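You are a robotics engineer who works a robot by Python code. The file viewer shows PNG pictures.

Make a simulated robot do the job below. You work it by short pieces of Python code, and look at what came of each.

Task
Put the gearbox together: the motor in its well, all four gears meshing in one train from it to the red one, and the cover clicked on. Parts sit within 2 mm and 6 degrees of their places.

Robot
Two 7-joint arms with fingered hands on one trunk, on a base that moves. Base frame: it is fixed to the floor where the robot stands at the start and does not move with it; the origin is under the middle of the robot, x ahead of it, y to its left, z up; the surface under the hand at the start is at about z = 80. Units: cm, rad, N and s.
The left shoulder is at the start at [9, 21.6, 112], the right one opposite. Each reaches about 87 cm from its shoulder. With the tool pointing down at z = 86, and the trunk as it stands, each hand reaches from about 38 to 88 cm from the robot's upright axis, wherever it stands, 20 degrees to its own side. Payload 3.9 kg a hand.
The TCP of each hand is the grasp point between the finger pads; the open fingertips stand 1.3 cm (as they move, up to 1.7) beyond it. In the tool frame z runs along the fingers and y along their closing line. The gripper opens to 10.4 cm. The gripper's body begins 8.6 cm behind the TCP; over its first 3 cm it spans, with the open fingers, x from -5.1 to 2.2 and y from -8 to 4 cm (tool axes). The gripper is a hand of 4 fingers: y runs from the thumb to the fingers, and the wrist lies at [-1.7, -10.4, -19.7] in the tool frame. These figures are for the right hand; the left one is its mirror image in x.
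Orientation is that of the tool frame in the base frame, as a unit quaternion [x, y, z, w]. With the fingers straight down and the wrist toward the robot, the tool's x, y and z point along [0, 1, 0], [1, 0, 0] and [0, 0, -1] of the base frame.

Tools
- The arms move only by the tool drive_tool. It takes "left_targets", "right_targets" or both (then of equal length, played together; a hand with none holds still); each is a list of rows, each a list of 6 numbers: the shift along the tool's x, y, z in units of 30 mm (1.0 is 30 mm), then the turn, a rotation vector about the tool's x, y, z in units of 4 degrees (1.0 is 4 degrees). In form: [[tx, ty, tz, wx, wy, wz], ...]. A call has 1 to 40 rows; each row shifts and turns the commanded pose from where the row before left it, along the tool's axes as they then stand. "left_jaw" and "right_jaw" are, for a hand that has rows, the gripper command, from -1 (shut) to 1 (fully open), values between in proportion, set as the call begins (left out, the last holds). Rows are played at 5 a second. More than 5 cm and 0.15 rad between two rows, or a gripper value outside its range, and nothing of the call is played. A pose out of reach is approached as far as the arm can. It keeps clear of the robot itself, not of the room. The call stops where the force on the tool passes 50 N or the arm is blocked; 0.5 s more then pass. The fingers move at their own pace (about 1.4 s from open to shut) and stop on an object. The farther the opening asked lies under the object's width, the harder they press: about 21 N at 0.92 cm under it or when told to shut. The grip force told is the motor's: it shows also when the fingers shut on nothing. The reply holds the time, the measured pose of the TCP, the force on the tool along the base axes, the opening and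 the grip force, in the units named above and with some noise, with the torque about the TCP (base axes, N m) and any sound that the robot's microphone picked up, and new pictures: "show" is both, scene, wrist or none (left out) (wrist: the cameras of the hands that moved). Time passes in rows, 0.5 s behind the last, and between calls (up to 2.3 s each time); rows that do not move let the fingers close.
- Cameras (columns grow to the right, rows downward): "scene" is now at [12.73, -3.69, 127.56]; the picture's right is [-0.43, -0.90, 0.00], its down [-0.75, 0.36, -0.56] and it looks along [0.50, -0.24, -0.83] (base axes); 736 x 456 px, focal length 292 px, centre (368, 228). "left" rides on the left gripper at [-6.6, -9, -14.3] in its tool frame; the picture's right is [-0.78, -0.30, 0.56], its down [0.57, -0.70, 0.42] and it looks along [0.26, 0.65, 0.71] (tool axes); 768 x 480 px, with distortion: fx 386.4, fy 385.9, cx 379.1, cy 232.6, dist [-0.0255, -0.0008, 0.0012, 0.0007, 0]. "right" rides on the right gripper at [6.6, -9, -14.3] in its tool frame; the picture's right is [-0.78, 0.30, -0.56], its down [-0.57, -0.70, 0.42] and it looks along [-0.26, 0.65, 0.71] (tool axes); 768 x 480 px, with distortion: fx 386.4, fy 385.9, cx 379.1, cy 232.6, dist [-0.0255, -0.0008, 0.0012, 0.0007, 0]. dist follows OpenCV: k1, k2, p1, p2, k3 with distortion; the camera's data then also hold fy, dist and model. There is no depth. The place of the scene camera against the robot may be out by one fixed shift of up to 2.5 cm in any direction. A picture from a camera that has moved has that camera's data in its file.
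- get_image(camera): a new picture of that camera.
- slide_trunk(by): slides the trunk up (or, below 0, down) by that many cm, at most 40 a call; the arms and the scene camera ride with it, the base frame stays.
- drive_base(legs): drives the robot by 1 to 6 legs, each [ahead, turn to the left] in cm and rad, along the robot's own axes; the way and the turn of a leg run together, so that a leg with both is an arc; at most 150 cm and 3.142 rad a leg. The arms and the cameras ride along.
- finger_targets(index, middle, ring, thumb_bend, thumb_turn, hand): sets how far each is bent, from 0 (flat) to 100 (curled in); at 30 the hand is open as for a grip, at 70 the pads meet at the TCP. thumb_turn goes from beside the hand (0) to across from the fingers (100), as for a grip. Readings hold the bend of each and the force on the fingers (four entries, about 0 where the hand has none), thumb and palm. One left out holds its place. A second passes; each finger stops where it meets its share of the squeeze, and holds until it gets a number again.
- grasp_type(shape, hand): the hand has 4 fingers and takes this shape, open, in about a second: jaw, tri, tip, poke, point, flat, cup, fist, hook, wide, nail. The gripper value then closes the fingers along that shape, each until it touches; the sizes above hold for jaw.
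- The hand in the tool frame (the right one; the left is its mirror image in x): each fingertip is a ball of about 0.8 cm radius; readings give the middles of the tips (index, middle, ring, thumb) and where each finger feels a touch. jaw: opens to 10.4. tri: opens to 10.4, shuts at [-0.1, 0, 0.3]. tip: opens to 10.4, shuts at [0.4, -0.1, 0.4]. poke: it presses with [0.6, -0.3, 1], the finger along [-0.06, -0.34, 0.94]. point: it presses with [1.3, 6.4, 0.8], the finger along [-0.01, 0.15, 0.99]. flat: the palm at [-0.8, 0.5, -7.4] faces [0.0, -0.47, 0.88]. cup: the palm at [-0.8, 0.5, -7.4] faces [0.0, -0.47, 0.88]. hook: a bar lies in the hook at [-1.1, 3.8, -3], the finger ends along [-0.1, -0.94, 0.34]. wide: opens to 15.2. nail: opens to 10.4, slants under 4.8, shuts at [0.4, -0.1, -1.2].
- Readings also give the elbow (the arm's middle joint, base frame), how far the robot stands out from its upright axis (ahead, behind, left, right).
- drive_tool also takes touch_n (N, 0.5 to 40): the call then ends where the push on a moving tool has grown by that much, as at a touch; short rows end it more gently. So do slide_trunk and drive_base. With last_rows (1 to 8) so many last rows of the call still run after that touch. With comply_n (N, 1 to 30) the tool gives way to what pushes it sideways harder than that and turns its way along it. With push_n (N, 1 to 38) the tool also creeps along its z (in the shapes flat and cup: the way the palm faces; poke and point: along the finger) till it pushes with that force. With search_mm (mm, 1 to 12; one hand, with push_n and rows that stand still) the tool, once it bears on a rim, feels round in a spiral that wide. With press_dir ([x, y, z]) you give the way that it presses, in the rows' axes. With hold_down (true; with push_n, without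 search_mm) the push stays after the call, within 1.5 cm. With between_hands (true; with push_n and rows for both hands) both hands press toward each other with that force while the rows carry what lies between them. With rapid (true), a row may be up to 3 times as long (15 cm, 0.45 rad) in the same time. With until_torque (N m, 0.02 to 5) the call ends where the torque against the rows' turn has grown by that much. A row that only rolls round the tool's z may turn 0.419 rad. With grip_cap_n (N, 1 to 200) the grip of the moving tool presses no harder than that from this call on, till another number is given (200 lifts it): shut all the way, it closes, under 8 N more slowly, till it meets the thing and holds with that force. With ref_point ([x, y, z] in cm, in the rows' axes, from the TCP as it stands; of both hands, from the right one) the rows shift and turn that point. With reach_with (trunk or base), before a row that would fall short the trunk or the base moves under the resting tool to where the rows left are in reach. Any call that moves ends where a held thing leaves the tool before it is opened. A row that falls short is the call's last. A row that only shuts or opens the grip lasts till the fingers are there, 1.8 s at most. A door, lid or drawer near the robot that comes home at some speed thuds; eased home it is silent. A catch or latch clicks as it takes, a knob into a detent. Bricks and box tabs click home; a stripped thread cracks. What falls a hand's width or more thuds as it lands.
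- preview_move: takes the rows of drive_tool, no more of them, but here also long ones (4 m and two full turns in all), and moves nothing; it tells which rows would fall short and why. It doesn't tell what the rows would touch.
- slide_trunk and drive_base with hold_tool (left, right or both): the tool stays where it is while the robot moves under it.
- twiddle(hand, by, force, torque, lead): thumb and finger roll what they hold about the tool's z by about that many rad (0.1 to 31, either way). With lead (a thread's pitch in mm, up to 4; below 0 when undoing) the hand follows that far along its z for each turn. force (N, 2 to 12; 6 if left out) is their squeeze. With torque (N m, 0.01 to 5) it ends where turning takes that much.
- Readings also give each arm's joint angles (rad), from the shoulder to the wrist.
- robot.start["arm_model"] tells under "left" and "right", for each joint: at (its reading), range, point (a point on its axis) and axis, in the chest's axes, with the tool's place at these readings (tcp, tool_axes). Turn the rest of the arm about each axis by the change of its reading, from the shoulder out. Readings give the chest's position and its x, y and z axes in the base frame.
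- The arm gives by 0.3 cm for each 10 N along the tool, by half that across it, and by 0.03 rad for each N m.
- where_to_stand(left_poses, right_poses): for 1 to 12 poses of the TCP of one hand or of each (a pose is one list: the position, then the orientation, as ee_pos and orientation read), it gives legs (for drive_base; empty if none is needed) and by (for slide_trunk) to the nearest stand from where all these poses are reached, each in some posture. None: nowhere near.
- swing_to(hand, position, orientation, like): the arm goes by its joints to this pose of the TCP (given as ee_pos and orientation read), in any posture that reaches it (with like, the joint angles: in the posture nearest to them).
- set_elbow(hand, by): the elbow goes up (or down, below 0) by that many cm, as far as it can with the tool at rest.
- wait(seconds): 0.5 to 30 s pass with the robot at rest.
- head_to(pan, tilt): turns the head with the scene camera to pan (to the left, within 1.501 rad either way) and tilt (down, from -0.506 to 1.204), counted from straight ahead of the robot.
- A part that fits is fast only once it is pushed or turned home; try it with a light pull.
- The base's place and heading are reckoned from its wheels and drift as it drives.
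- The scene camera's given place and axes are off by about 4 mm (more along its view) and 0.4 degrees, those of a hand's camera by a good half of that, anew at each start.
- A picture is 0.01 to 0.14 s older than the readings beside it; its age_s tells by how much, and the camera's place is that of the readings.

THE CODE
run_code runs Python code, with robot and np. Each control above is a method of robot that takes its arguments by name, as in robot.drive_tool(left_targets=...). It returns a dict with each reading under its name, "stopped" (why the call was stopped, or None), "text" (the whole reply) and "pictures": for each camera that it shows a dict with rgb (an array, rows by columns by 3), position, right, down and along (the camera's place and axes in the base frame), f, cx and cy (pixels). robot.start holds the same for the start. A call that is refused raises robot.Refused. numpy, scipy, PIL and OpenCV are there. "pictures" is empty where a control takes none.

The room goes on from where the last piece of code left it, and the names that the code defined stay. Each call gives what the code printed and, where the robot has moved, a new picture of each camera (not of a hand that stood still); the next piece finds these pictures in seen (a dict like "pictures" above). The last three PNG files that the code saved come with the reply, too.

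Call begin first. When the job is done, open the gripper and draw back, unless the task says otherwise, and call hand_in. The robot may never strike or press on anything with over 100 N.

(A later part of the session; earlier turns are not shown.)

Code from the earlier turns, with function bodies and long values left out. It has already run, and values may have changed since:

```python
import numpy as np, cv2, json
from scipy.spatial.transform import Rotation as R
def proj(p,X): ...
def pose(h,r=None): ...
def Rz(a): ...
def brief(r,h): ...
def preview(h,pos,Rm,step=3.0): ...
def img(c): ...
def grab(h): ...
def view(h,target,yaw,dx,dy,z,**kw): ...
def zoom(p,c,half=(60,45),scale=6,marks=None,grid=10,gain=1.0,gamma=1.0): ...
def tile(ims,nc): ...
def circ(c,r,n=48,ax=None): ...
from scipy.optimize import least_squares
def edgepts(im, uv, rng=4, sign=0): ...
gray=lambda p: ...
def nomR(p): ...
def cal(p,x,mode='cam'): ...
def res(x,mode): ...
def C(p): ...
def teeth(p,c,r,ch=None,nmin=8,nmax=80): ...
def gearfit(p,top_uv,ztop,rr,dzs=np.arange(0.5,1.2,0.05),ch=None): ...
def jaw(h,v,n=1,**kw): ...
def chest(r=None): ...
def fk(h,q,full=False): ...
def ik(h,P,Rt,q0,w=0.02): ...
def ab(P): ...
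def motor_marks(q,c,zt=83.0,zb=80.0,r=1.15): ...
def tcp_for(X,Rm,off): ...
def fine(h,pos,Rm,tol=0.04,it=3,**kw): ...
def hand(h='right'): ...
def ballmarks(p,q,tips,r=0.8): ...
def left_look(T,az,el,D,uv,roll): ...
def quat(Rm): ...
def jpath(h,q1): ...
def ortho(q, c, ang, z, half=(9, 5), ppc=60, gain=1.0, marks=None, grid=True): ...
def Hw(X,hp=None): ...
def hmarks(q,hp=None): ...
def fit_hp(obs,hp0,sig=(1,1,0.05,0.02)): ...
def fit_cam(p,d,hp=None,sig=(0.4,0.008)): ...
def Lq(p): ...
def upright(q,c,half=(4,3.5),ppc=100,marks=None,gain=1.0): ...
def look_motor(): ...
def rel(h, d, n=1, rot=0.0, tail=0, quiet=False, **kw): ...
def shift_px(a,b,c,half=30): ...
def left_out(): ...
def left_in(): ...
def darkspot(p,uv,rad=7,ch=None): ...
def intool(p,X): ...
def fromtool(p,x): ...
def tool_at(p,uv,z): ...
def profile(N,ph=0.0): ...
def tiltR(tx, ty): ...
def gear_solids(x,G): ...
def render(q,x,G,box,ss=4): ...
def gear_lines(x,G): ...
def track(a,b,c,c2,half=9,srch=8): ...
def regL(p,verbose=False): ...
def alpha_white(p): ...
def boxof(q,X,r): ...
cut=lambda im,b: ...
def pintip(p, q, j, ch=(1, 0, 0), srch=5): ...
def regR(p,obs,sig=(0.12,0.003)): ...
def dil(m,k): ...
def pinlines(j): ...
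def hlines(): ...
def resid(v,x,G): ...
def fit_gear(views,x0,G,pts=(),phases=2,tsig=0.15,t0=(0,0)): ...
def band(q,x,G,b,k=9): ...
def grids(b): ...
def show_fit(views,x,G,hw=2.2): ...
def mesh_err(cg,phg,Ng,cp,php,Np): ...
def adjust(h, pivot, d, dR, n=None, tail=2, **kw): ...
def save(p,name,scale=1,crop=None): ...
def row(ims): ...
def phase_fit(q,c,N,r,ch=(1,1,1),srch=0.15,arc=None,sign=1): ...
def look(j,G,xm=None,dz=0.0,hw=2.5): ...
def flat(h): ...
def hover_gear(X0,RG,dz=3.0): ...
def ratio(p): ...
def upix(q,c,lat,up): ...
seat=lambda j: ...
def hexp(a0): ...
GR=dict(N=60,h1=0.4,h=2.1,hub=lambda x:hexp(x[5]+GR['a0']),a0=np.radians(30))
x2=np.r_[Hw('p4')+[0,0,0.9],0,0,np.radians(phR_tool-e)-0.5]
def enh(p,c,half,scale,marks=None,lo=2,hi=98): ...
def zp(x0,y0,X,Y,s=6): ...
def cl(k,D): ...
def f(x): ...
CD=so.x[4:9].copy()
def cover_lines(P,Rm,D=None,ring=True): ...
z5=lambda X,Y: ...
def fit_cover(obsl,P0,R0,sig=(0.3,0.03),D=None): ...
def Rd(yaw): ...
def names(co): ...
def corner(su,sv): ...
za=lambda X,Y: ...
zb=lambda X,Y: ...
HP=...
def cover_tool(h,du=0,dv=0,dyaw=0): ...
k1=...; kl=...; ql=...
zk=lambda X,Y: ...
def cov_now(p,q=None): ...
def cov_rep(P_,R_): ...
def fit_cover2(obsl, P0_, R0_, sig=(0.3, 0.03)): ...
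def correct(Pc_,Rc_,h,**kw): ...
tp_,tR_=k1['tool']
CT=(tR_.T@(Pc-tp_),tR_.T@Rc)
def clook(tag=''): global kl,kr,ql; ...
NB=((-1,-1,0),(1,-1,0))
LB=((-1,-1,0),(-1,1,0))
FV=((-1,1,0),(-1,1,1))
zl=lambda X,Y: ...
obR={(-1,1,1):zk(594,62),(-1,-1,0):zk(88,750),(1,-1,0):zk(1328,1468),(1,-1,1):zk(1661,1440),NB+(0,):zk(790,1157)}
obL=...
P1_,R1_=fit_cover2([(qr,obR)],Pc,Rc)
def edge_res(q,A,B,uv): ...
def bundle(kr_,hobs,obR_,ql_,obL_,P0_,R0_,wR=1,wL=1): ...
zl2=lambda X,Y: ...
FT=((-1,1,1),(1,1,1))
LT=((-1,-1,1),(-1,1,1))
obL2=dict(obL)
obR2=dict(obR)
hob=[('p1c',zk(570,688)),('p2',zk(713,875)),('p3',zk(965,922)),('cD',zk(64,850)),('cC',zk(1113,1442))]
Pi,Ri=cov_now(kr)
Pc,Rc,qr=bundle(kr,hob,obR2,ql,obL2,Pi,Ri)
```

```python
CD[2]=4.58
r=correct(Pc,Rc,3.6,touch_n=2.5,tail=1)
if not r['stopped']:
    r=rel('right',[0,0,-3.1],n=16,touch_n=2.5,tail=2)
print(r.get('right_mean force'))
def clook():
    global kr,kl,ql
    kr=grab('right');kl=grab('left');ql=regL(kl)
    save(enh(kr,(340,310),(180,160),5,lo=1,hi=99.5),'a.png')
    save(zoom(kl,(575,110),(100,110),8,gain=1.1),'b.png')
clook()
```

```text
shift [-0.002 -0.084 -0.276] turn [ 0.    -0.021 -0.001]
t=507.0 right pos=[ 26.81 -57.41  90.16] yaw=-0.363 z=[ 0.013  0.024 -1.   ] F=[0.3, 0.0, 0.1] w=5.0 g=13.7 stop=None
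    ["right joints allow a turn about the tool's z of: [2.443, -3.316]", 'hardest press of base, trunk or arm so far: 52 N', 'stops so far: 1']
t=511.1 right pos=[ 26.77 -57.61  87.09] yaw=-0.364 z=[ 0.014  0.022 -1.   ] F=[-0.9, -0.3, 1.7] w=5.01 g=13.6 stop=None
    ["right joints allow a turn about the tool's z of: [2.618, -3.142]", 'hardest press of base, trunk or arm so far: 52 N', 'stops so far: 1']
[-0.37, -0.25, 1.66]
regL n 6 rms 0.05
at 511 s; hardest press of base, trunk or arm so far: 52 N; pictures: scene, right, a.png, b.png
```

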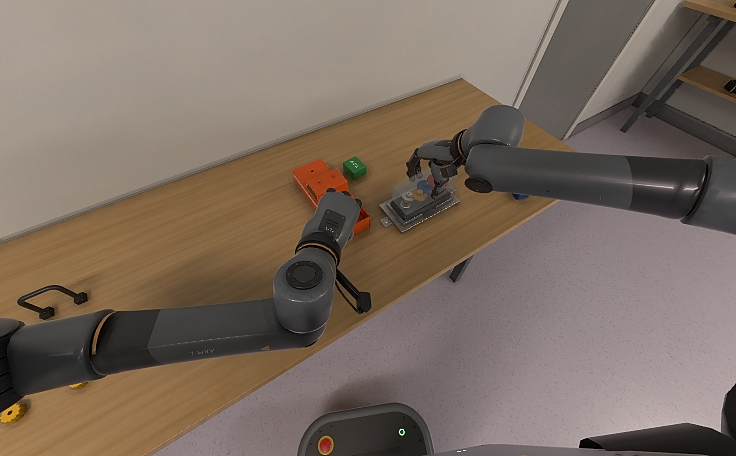

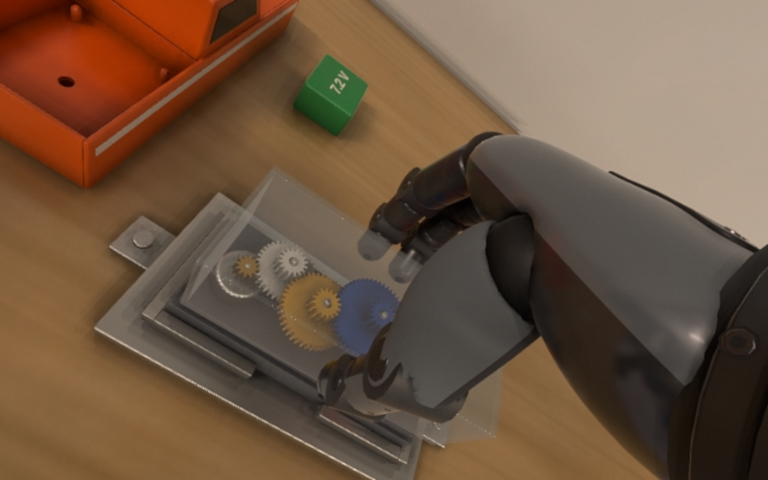

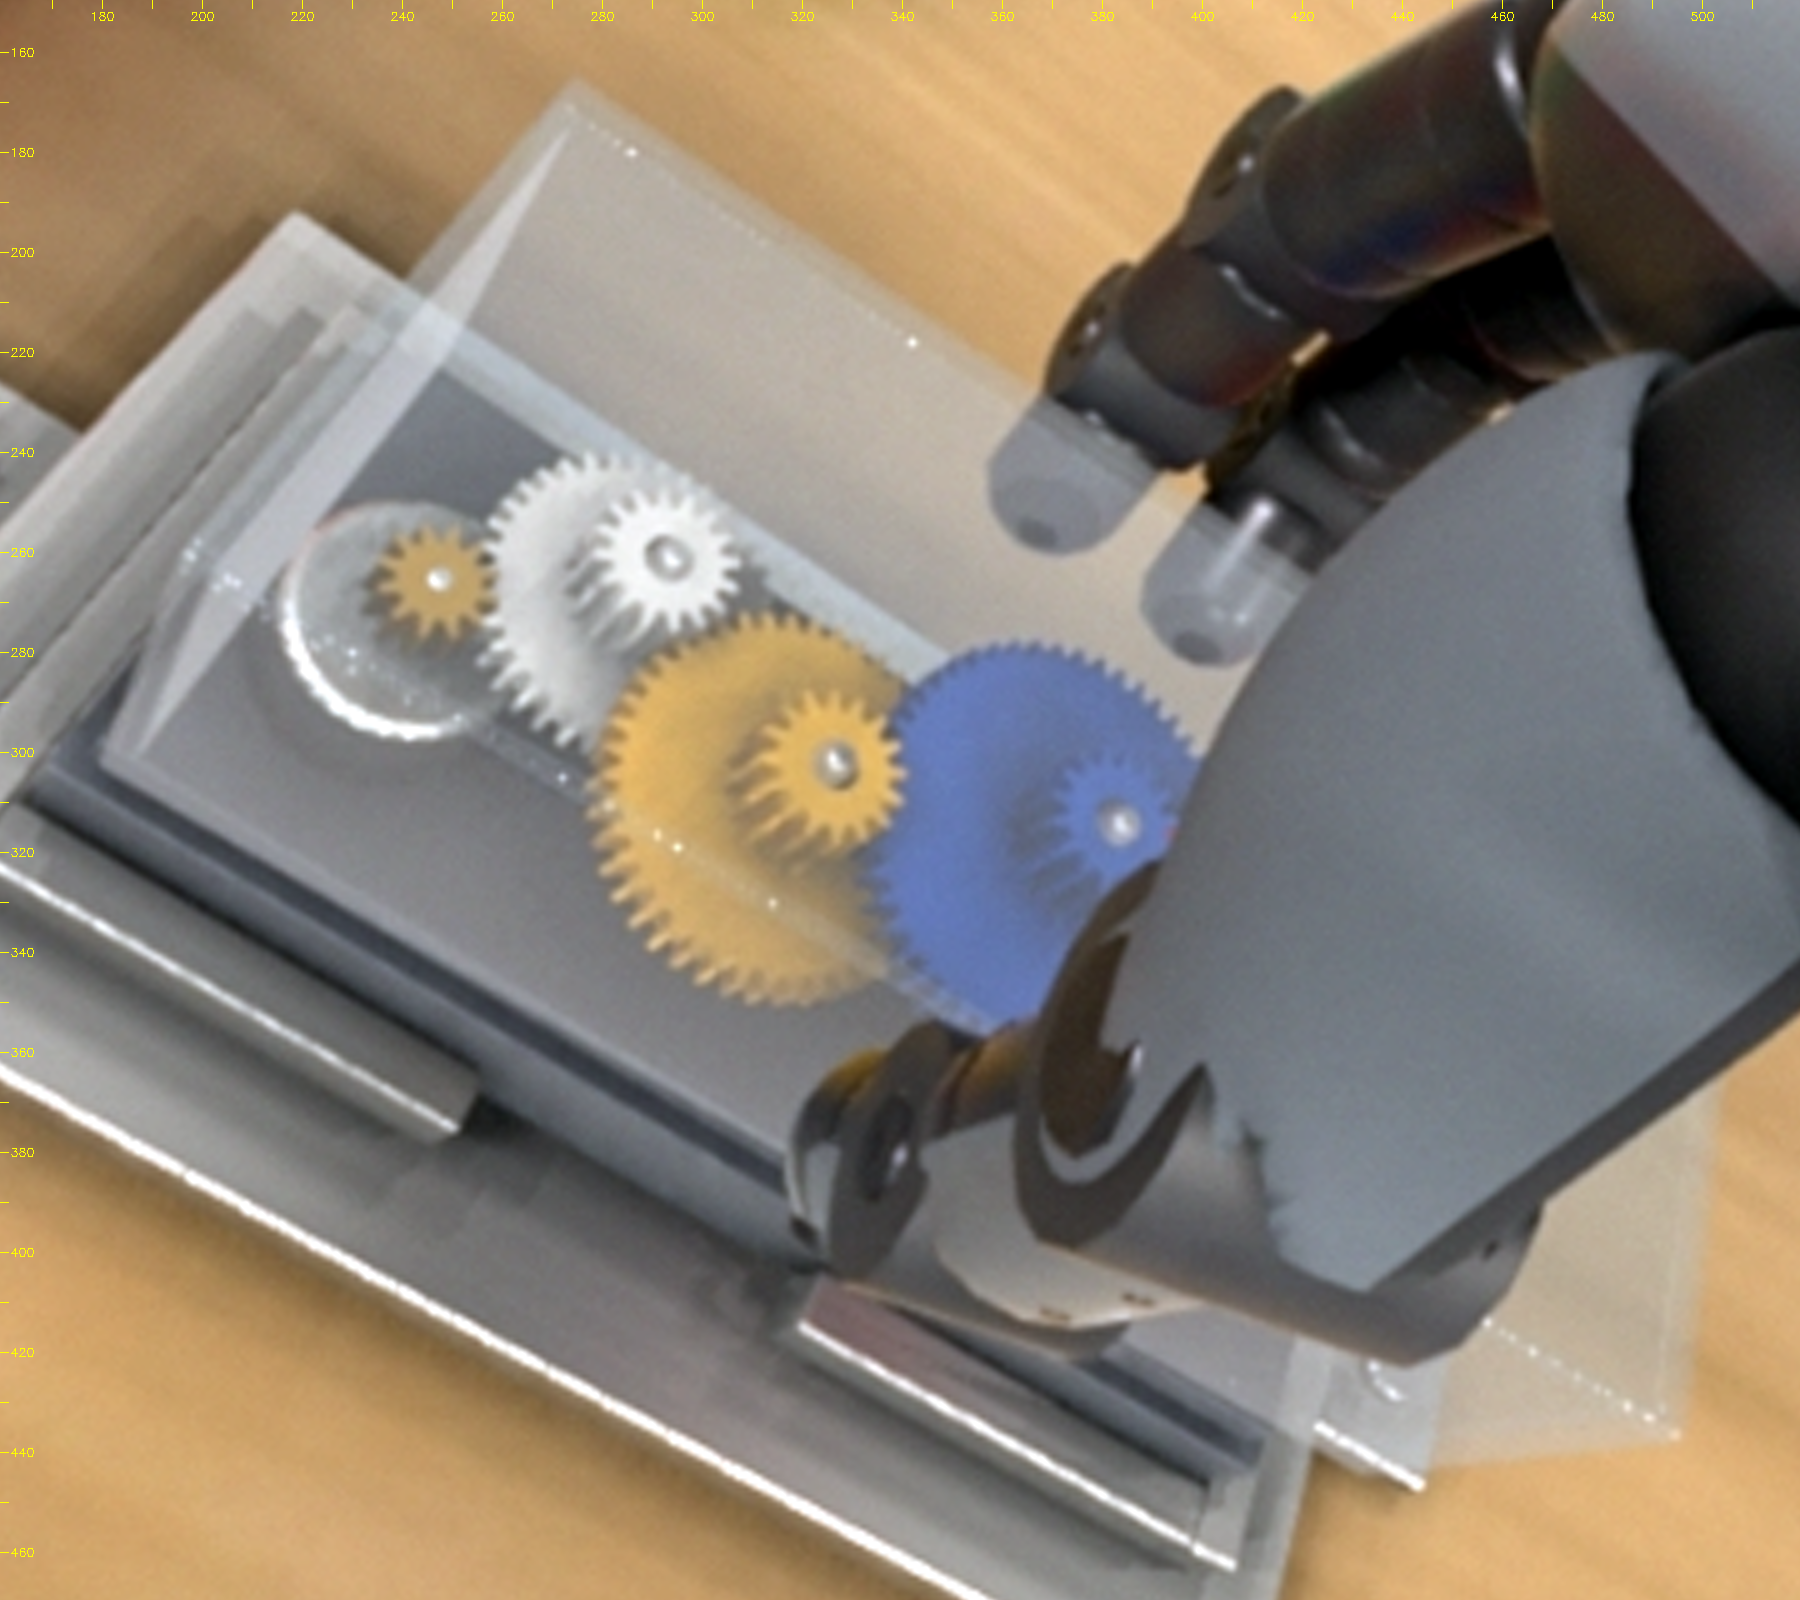

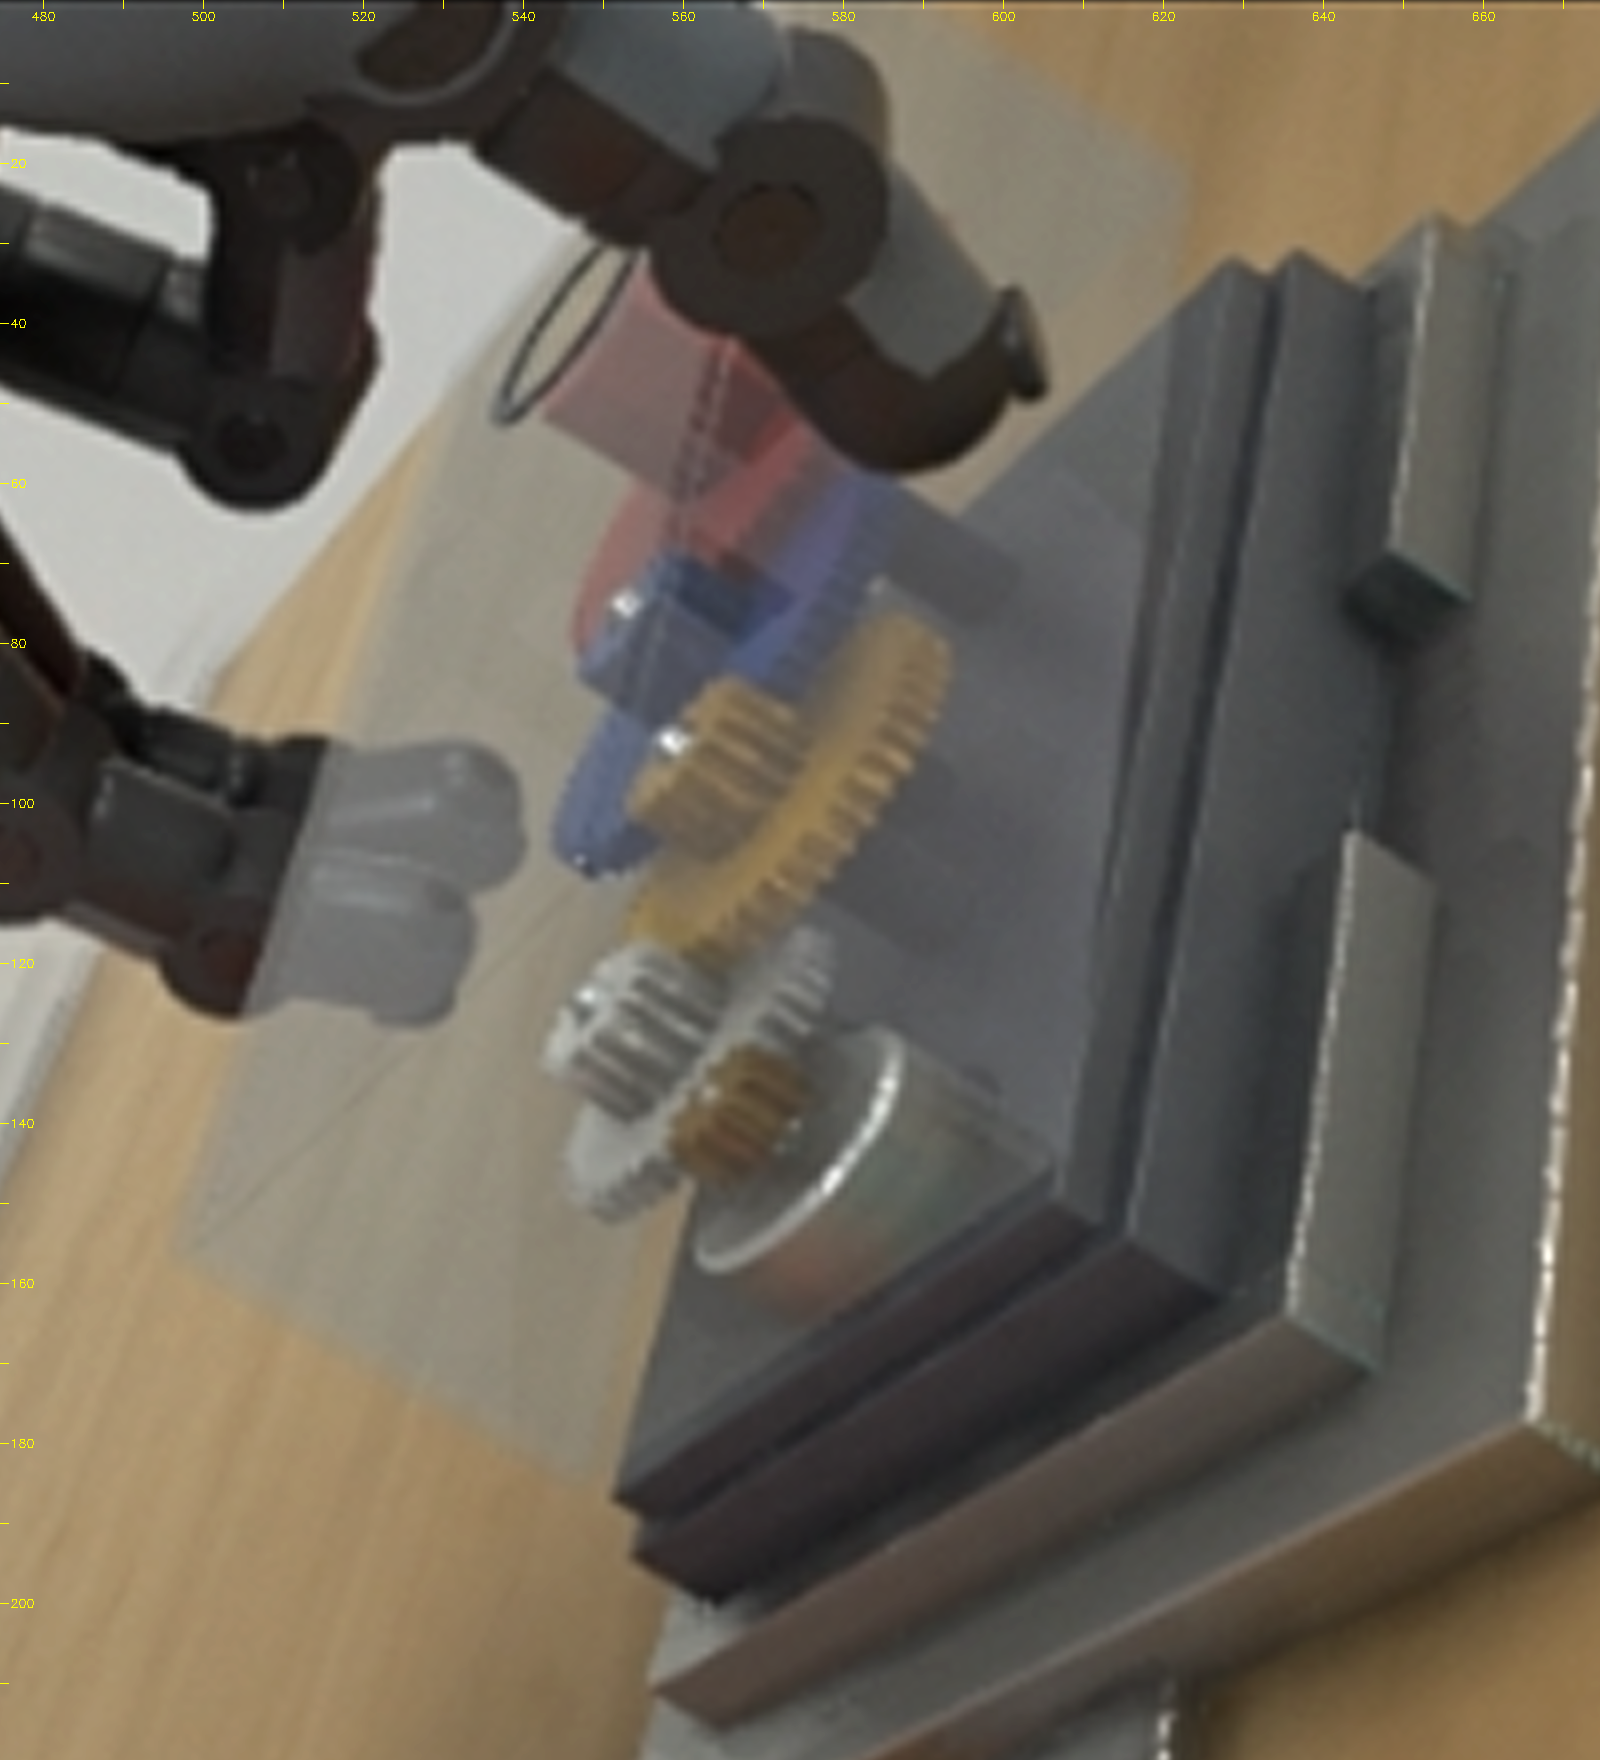

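```python
zl=lambda X,Y:zp(475,0,X,Y,8)
hob=[('p1c',zk(669,558)),('p2',zk(837,766)),('p3',zk(1119,824))]
obR={(-1,1,1):zk(577,76),(-1,-1,0):zk(98,768),(1,-1,1):zk(1685,1440),NB+(0,):zk(790,1157),FT+(0,):zk(1045,395),((1,-1,0),(1,-1,1),0):zk(1450,1467)}
obL={(-1,1,1):zl(165,1255),(-1,1,0):zl(590,1493),(-1,-1,0):zl(1058,1162),(1,-1,0):zl(1195,172),FT+(0,):zl(332,738),FT+(1,):zl(243,1015)}
Pi,Ri=cov_now(kr);cov_rep(Pi,Ri)
Pc,Rc,qr=bundle(kr,hob,obR,ql,obL,Pi,Ri)
ringc=Pc+Rc@cl('ring',CD);print('ring local',Rz(HP[3]).T@(ringc-HP[:3]))
for k in ((-1,-1,0),(-1,1,0),(1,-1,0),(1,1,0)): print(k,(Rz(HP[3]).T@(Pc+Rc@cl(k,CD)-HP[:3])).round(2))
save(zoom(kl,(575,110),(100,110),8,[proj(ql,l) for l in cover_lines(Pc,Rc)+hlines()[:1]],gain=1.1),'b.png')
save(row([upright(ql,Hw('hub'),(2.5,2),190,[],1.2),upright(ql,Hw('hub'),(2.5,2),190,cover_lines(Pc,Rc)+gear_lines(np.r_[seat(4),x2[3:]],GR),1.2)]),'a.png')
```

```text
cover in housing frame [0.09  0.058 0.682] rot(u,v,z) [0.018 0.007 0.002]
resid [ 0.4  0.3 -0.3 -0.4 -0.1  0.6  0.1 -0.2  0.1 -0.6  0.3 -0.3 -0.6 -0.1  0.   0.3  0.1 -1.1 -0.1  1.  -0.2  0.1 -0.  -0.2 -0.2] cam [ 0.05   0.022 -0.03  -0.004  0.001  0.005] dD [-0.007 -0.011  0.049]
cover in housing frame [0.326 0.043 0.436] rot(u,v,z) [-0.004 -0.043 -0.   ]
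ring local [4.218 0.083 5.187]
(-1, -1, 0) [-6.71 -2.81  0.15]
(-1, 1, 0) [-6.71  2.89  0.12]
(1, -1, 0) [ 7.36 -2.81  0.75]
(1, 1, 0) [7.37 2.89 0.73]
at 511 s; hardest press of base, trunk or arm so far: 52 N; pictures: b.png, a.png
```

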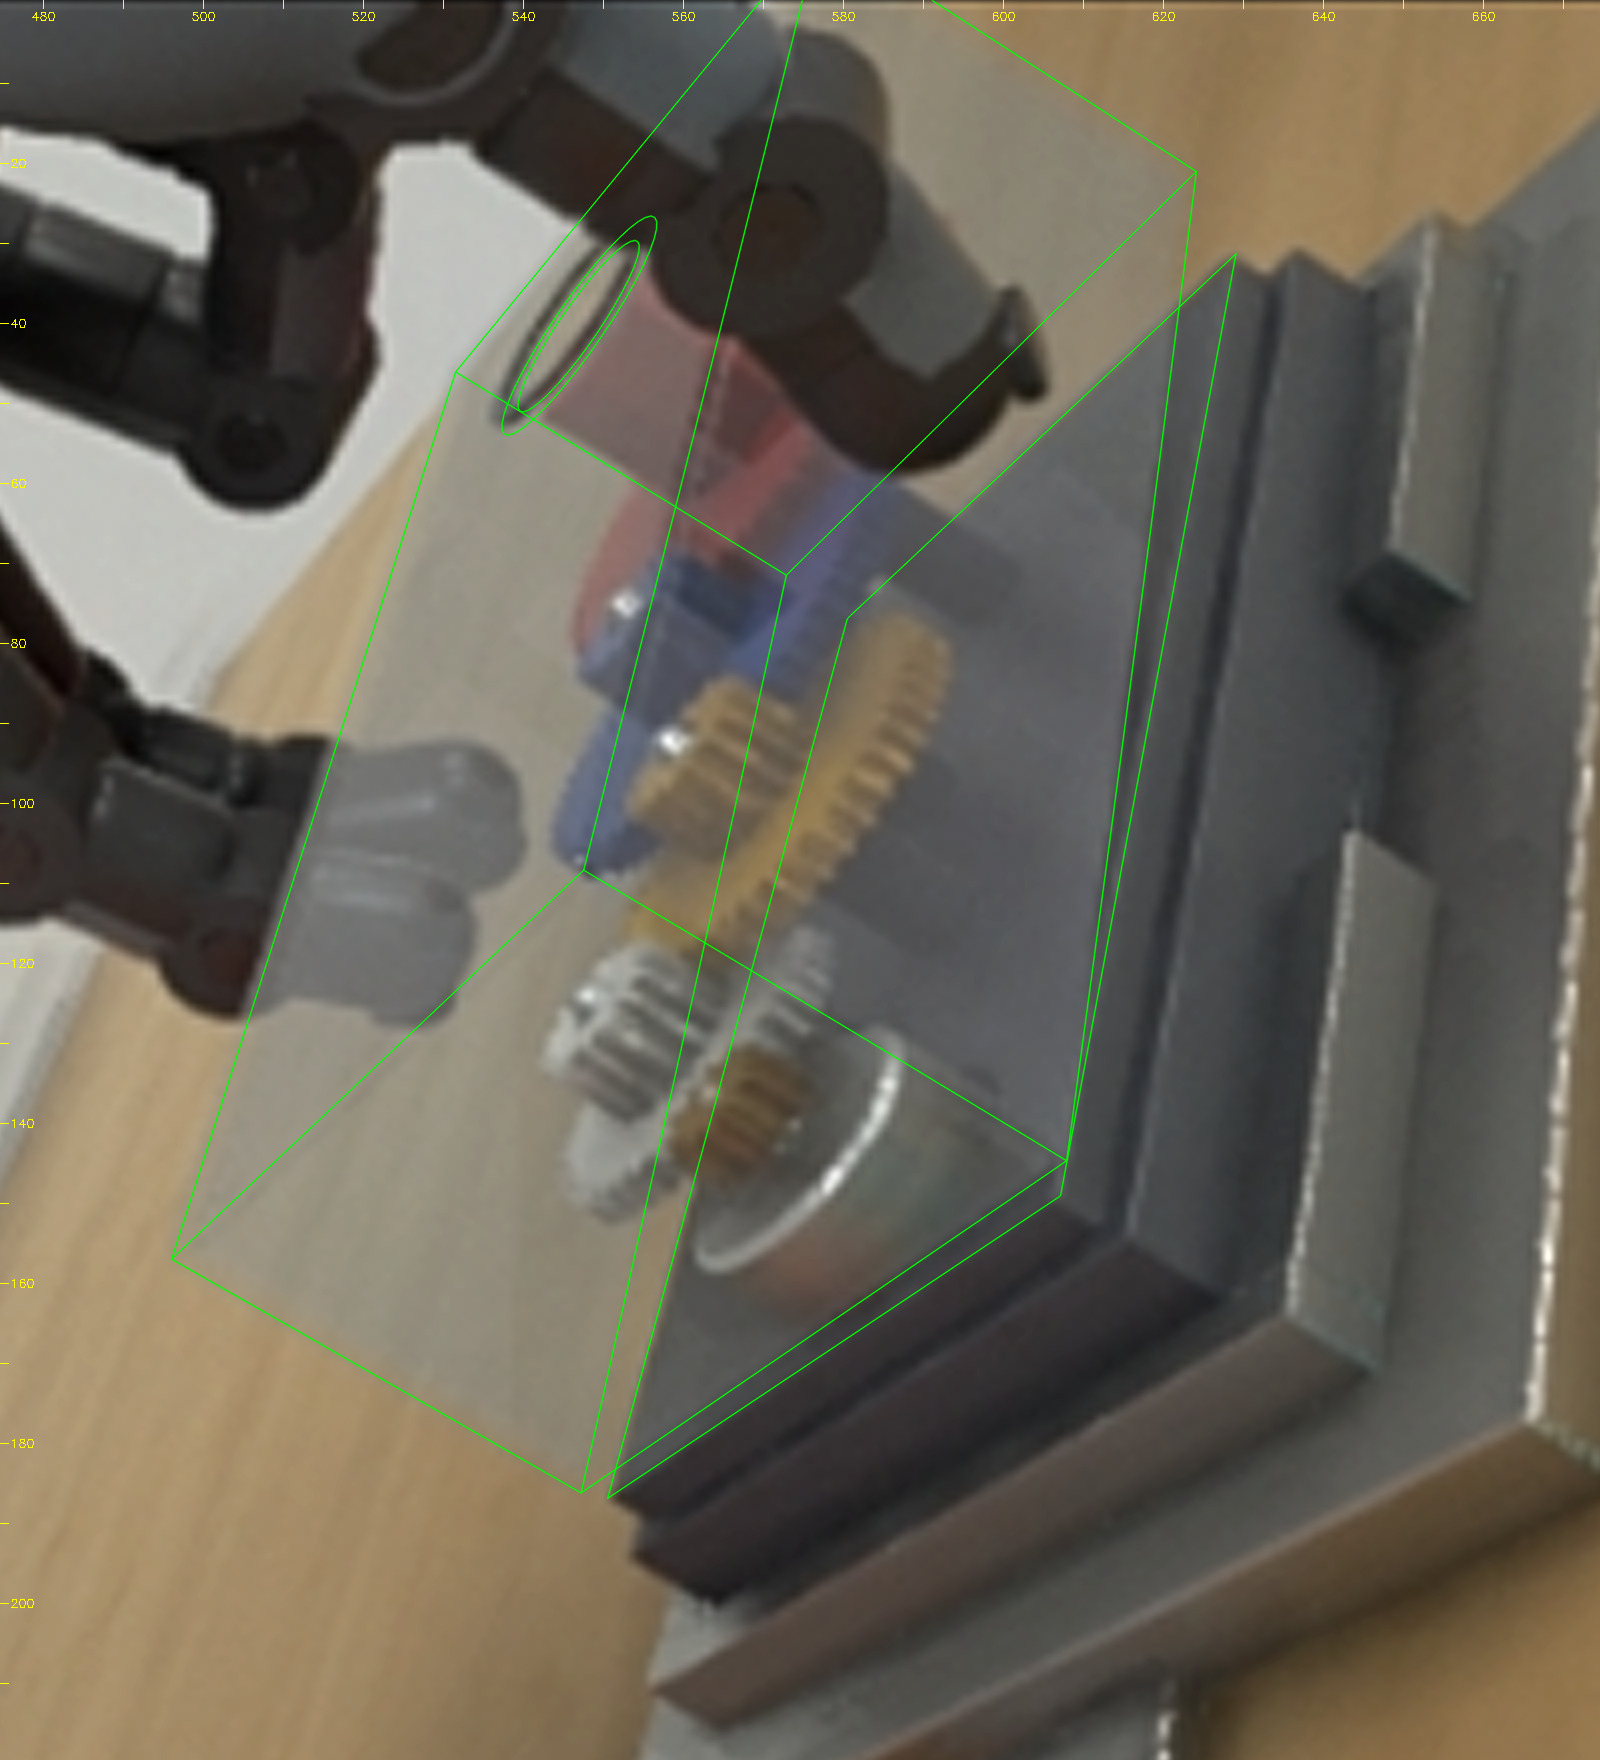

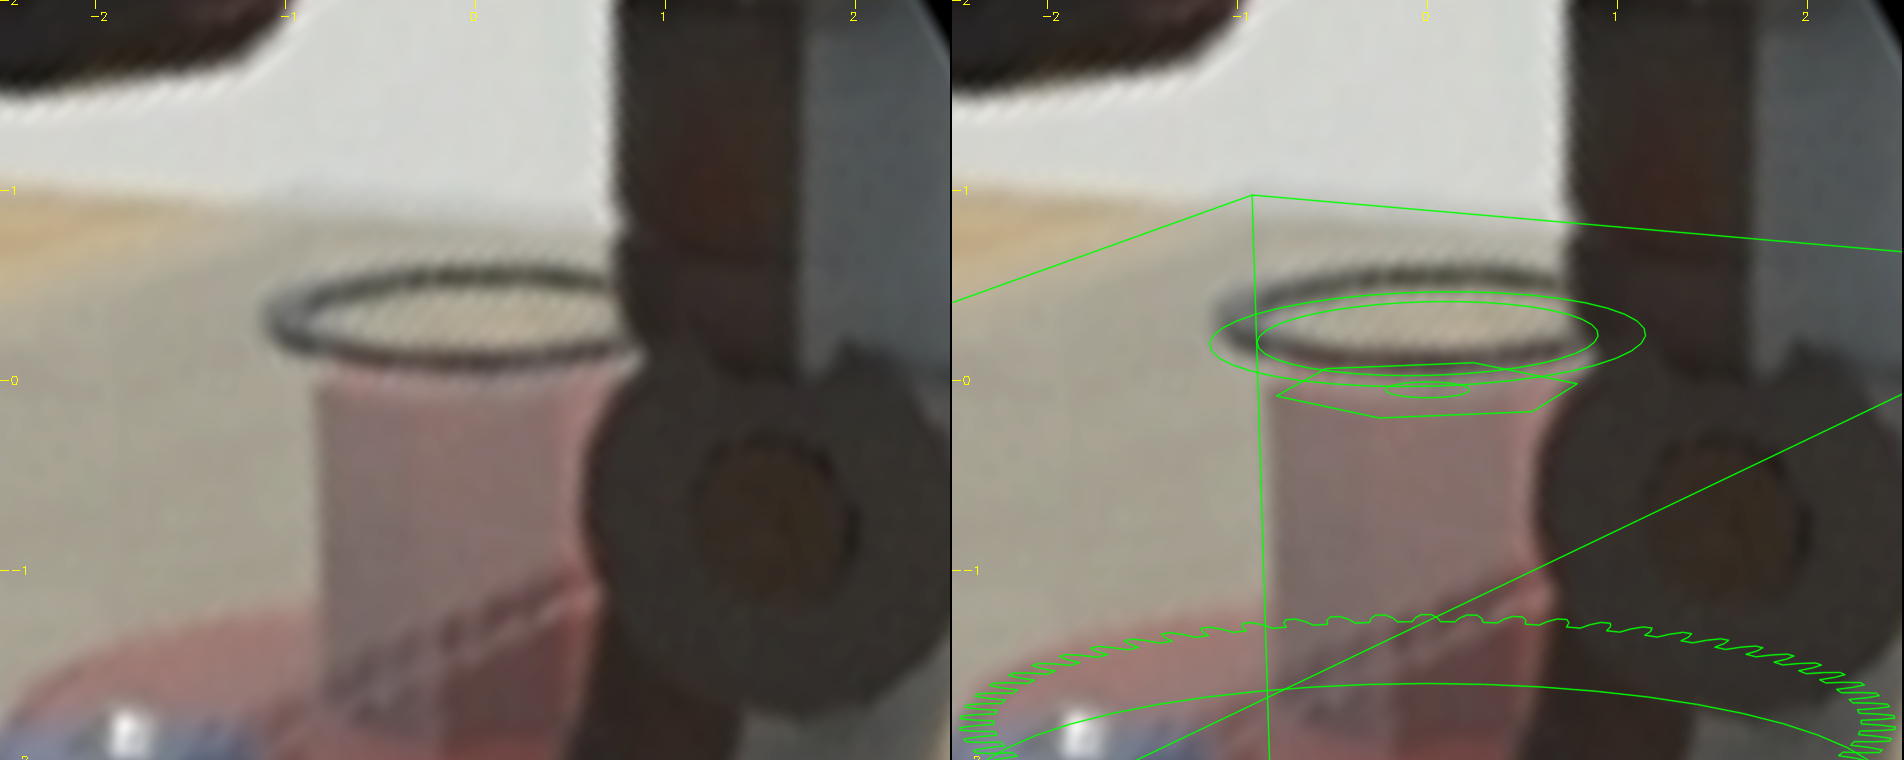

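```python
tp_,tR_=kr['tool'];CT=(tR_.T@(Pc-tp_),tR_.T@Rc)
r=rel('right',[0,0,0.5],n=2,quiet=True)
r=correct(Pc+[0,0,0.5],Rc,1.5,touch_n=3,tail=0)
r=rel('right',[0,0,-0.7],n=4,touch_n=2.5,tail=3)
print(r.get('right_mean force'))
def clook(ov=False):
    global kr,kl,ql
    kr=grab('right');kl=grab('left');ql=regL(kl)
    save(enh(kr,(340,310),(180,160),5,lo=1,hi=99.5),'a.png')
    save(zoom(kl,(575,110),(100,110),8,gain=1.1),'b.png')
    save(upright(ql,Hw('hub'),(2.5,1.5),250,[],1.2),'c.png')
clook()
```

```text
shift [0.081 0.318 0.564] turn [ 0.038 -0.02   0.   ]
t=513.7 right pos=[ 26.64 -57.39  88.13] yaw=-0.366 z=[ 0.039  0.06  -0.997] F=[-0.1, 1.0, -1.0] w=5.0 g=13.7 stop=None
    ["right joints allow a turn about the tool's z of: [2.618, -3.142]", 'hardest press of base, trunk or arm so far: 52 N', 'stops so far: 1']
t=515.6 right pos=[ 26.83 -57.38  87.27] yaw=-0.366 z=[ 0.039  0.06  -0.997] F=[-0.1, 0.0, -0.6] w=4.99 g=13.9 stop=None
    ["right joints allow a turn about the tool's z of: [2.618, -3.142]", 'hardest press of base, trunk or arm so far: 52 N', 'stops so far: 1']
[-0.25, 0.3, -0.39]
regL n 5 rms 0.03
at 516 s; hardest press of base, trunk or arm so far: 52 N; pictures: scene, a.png, b.png, c.png
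```

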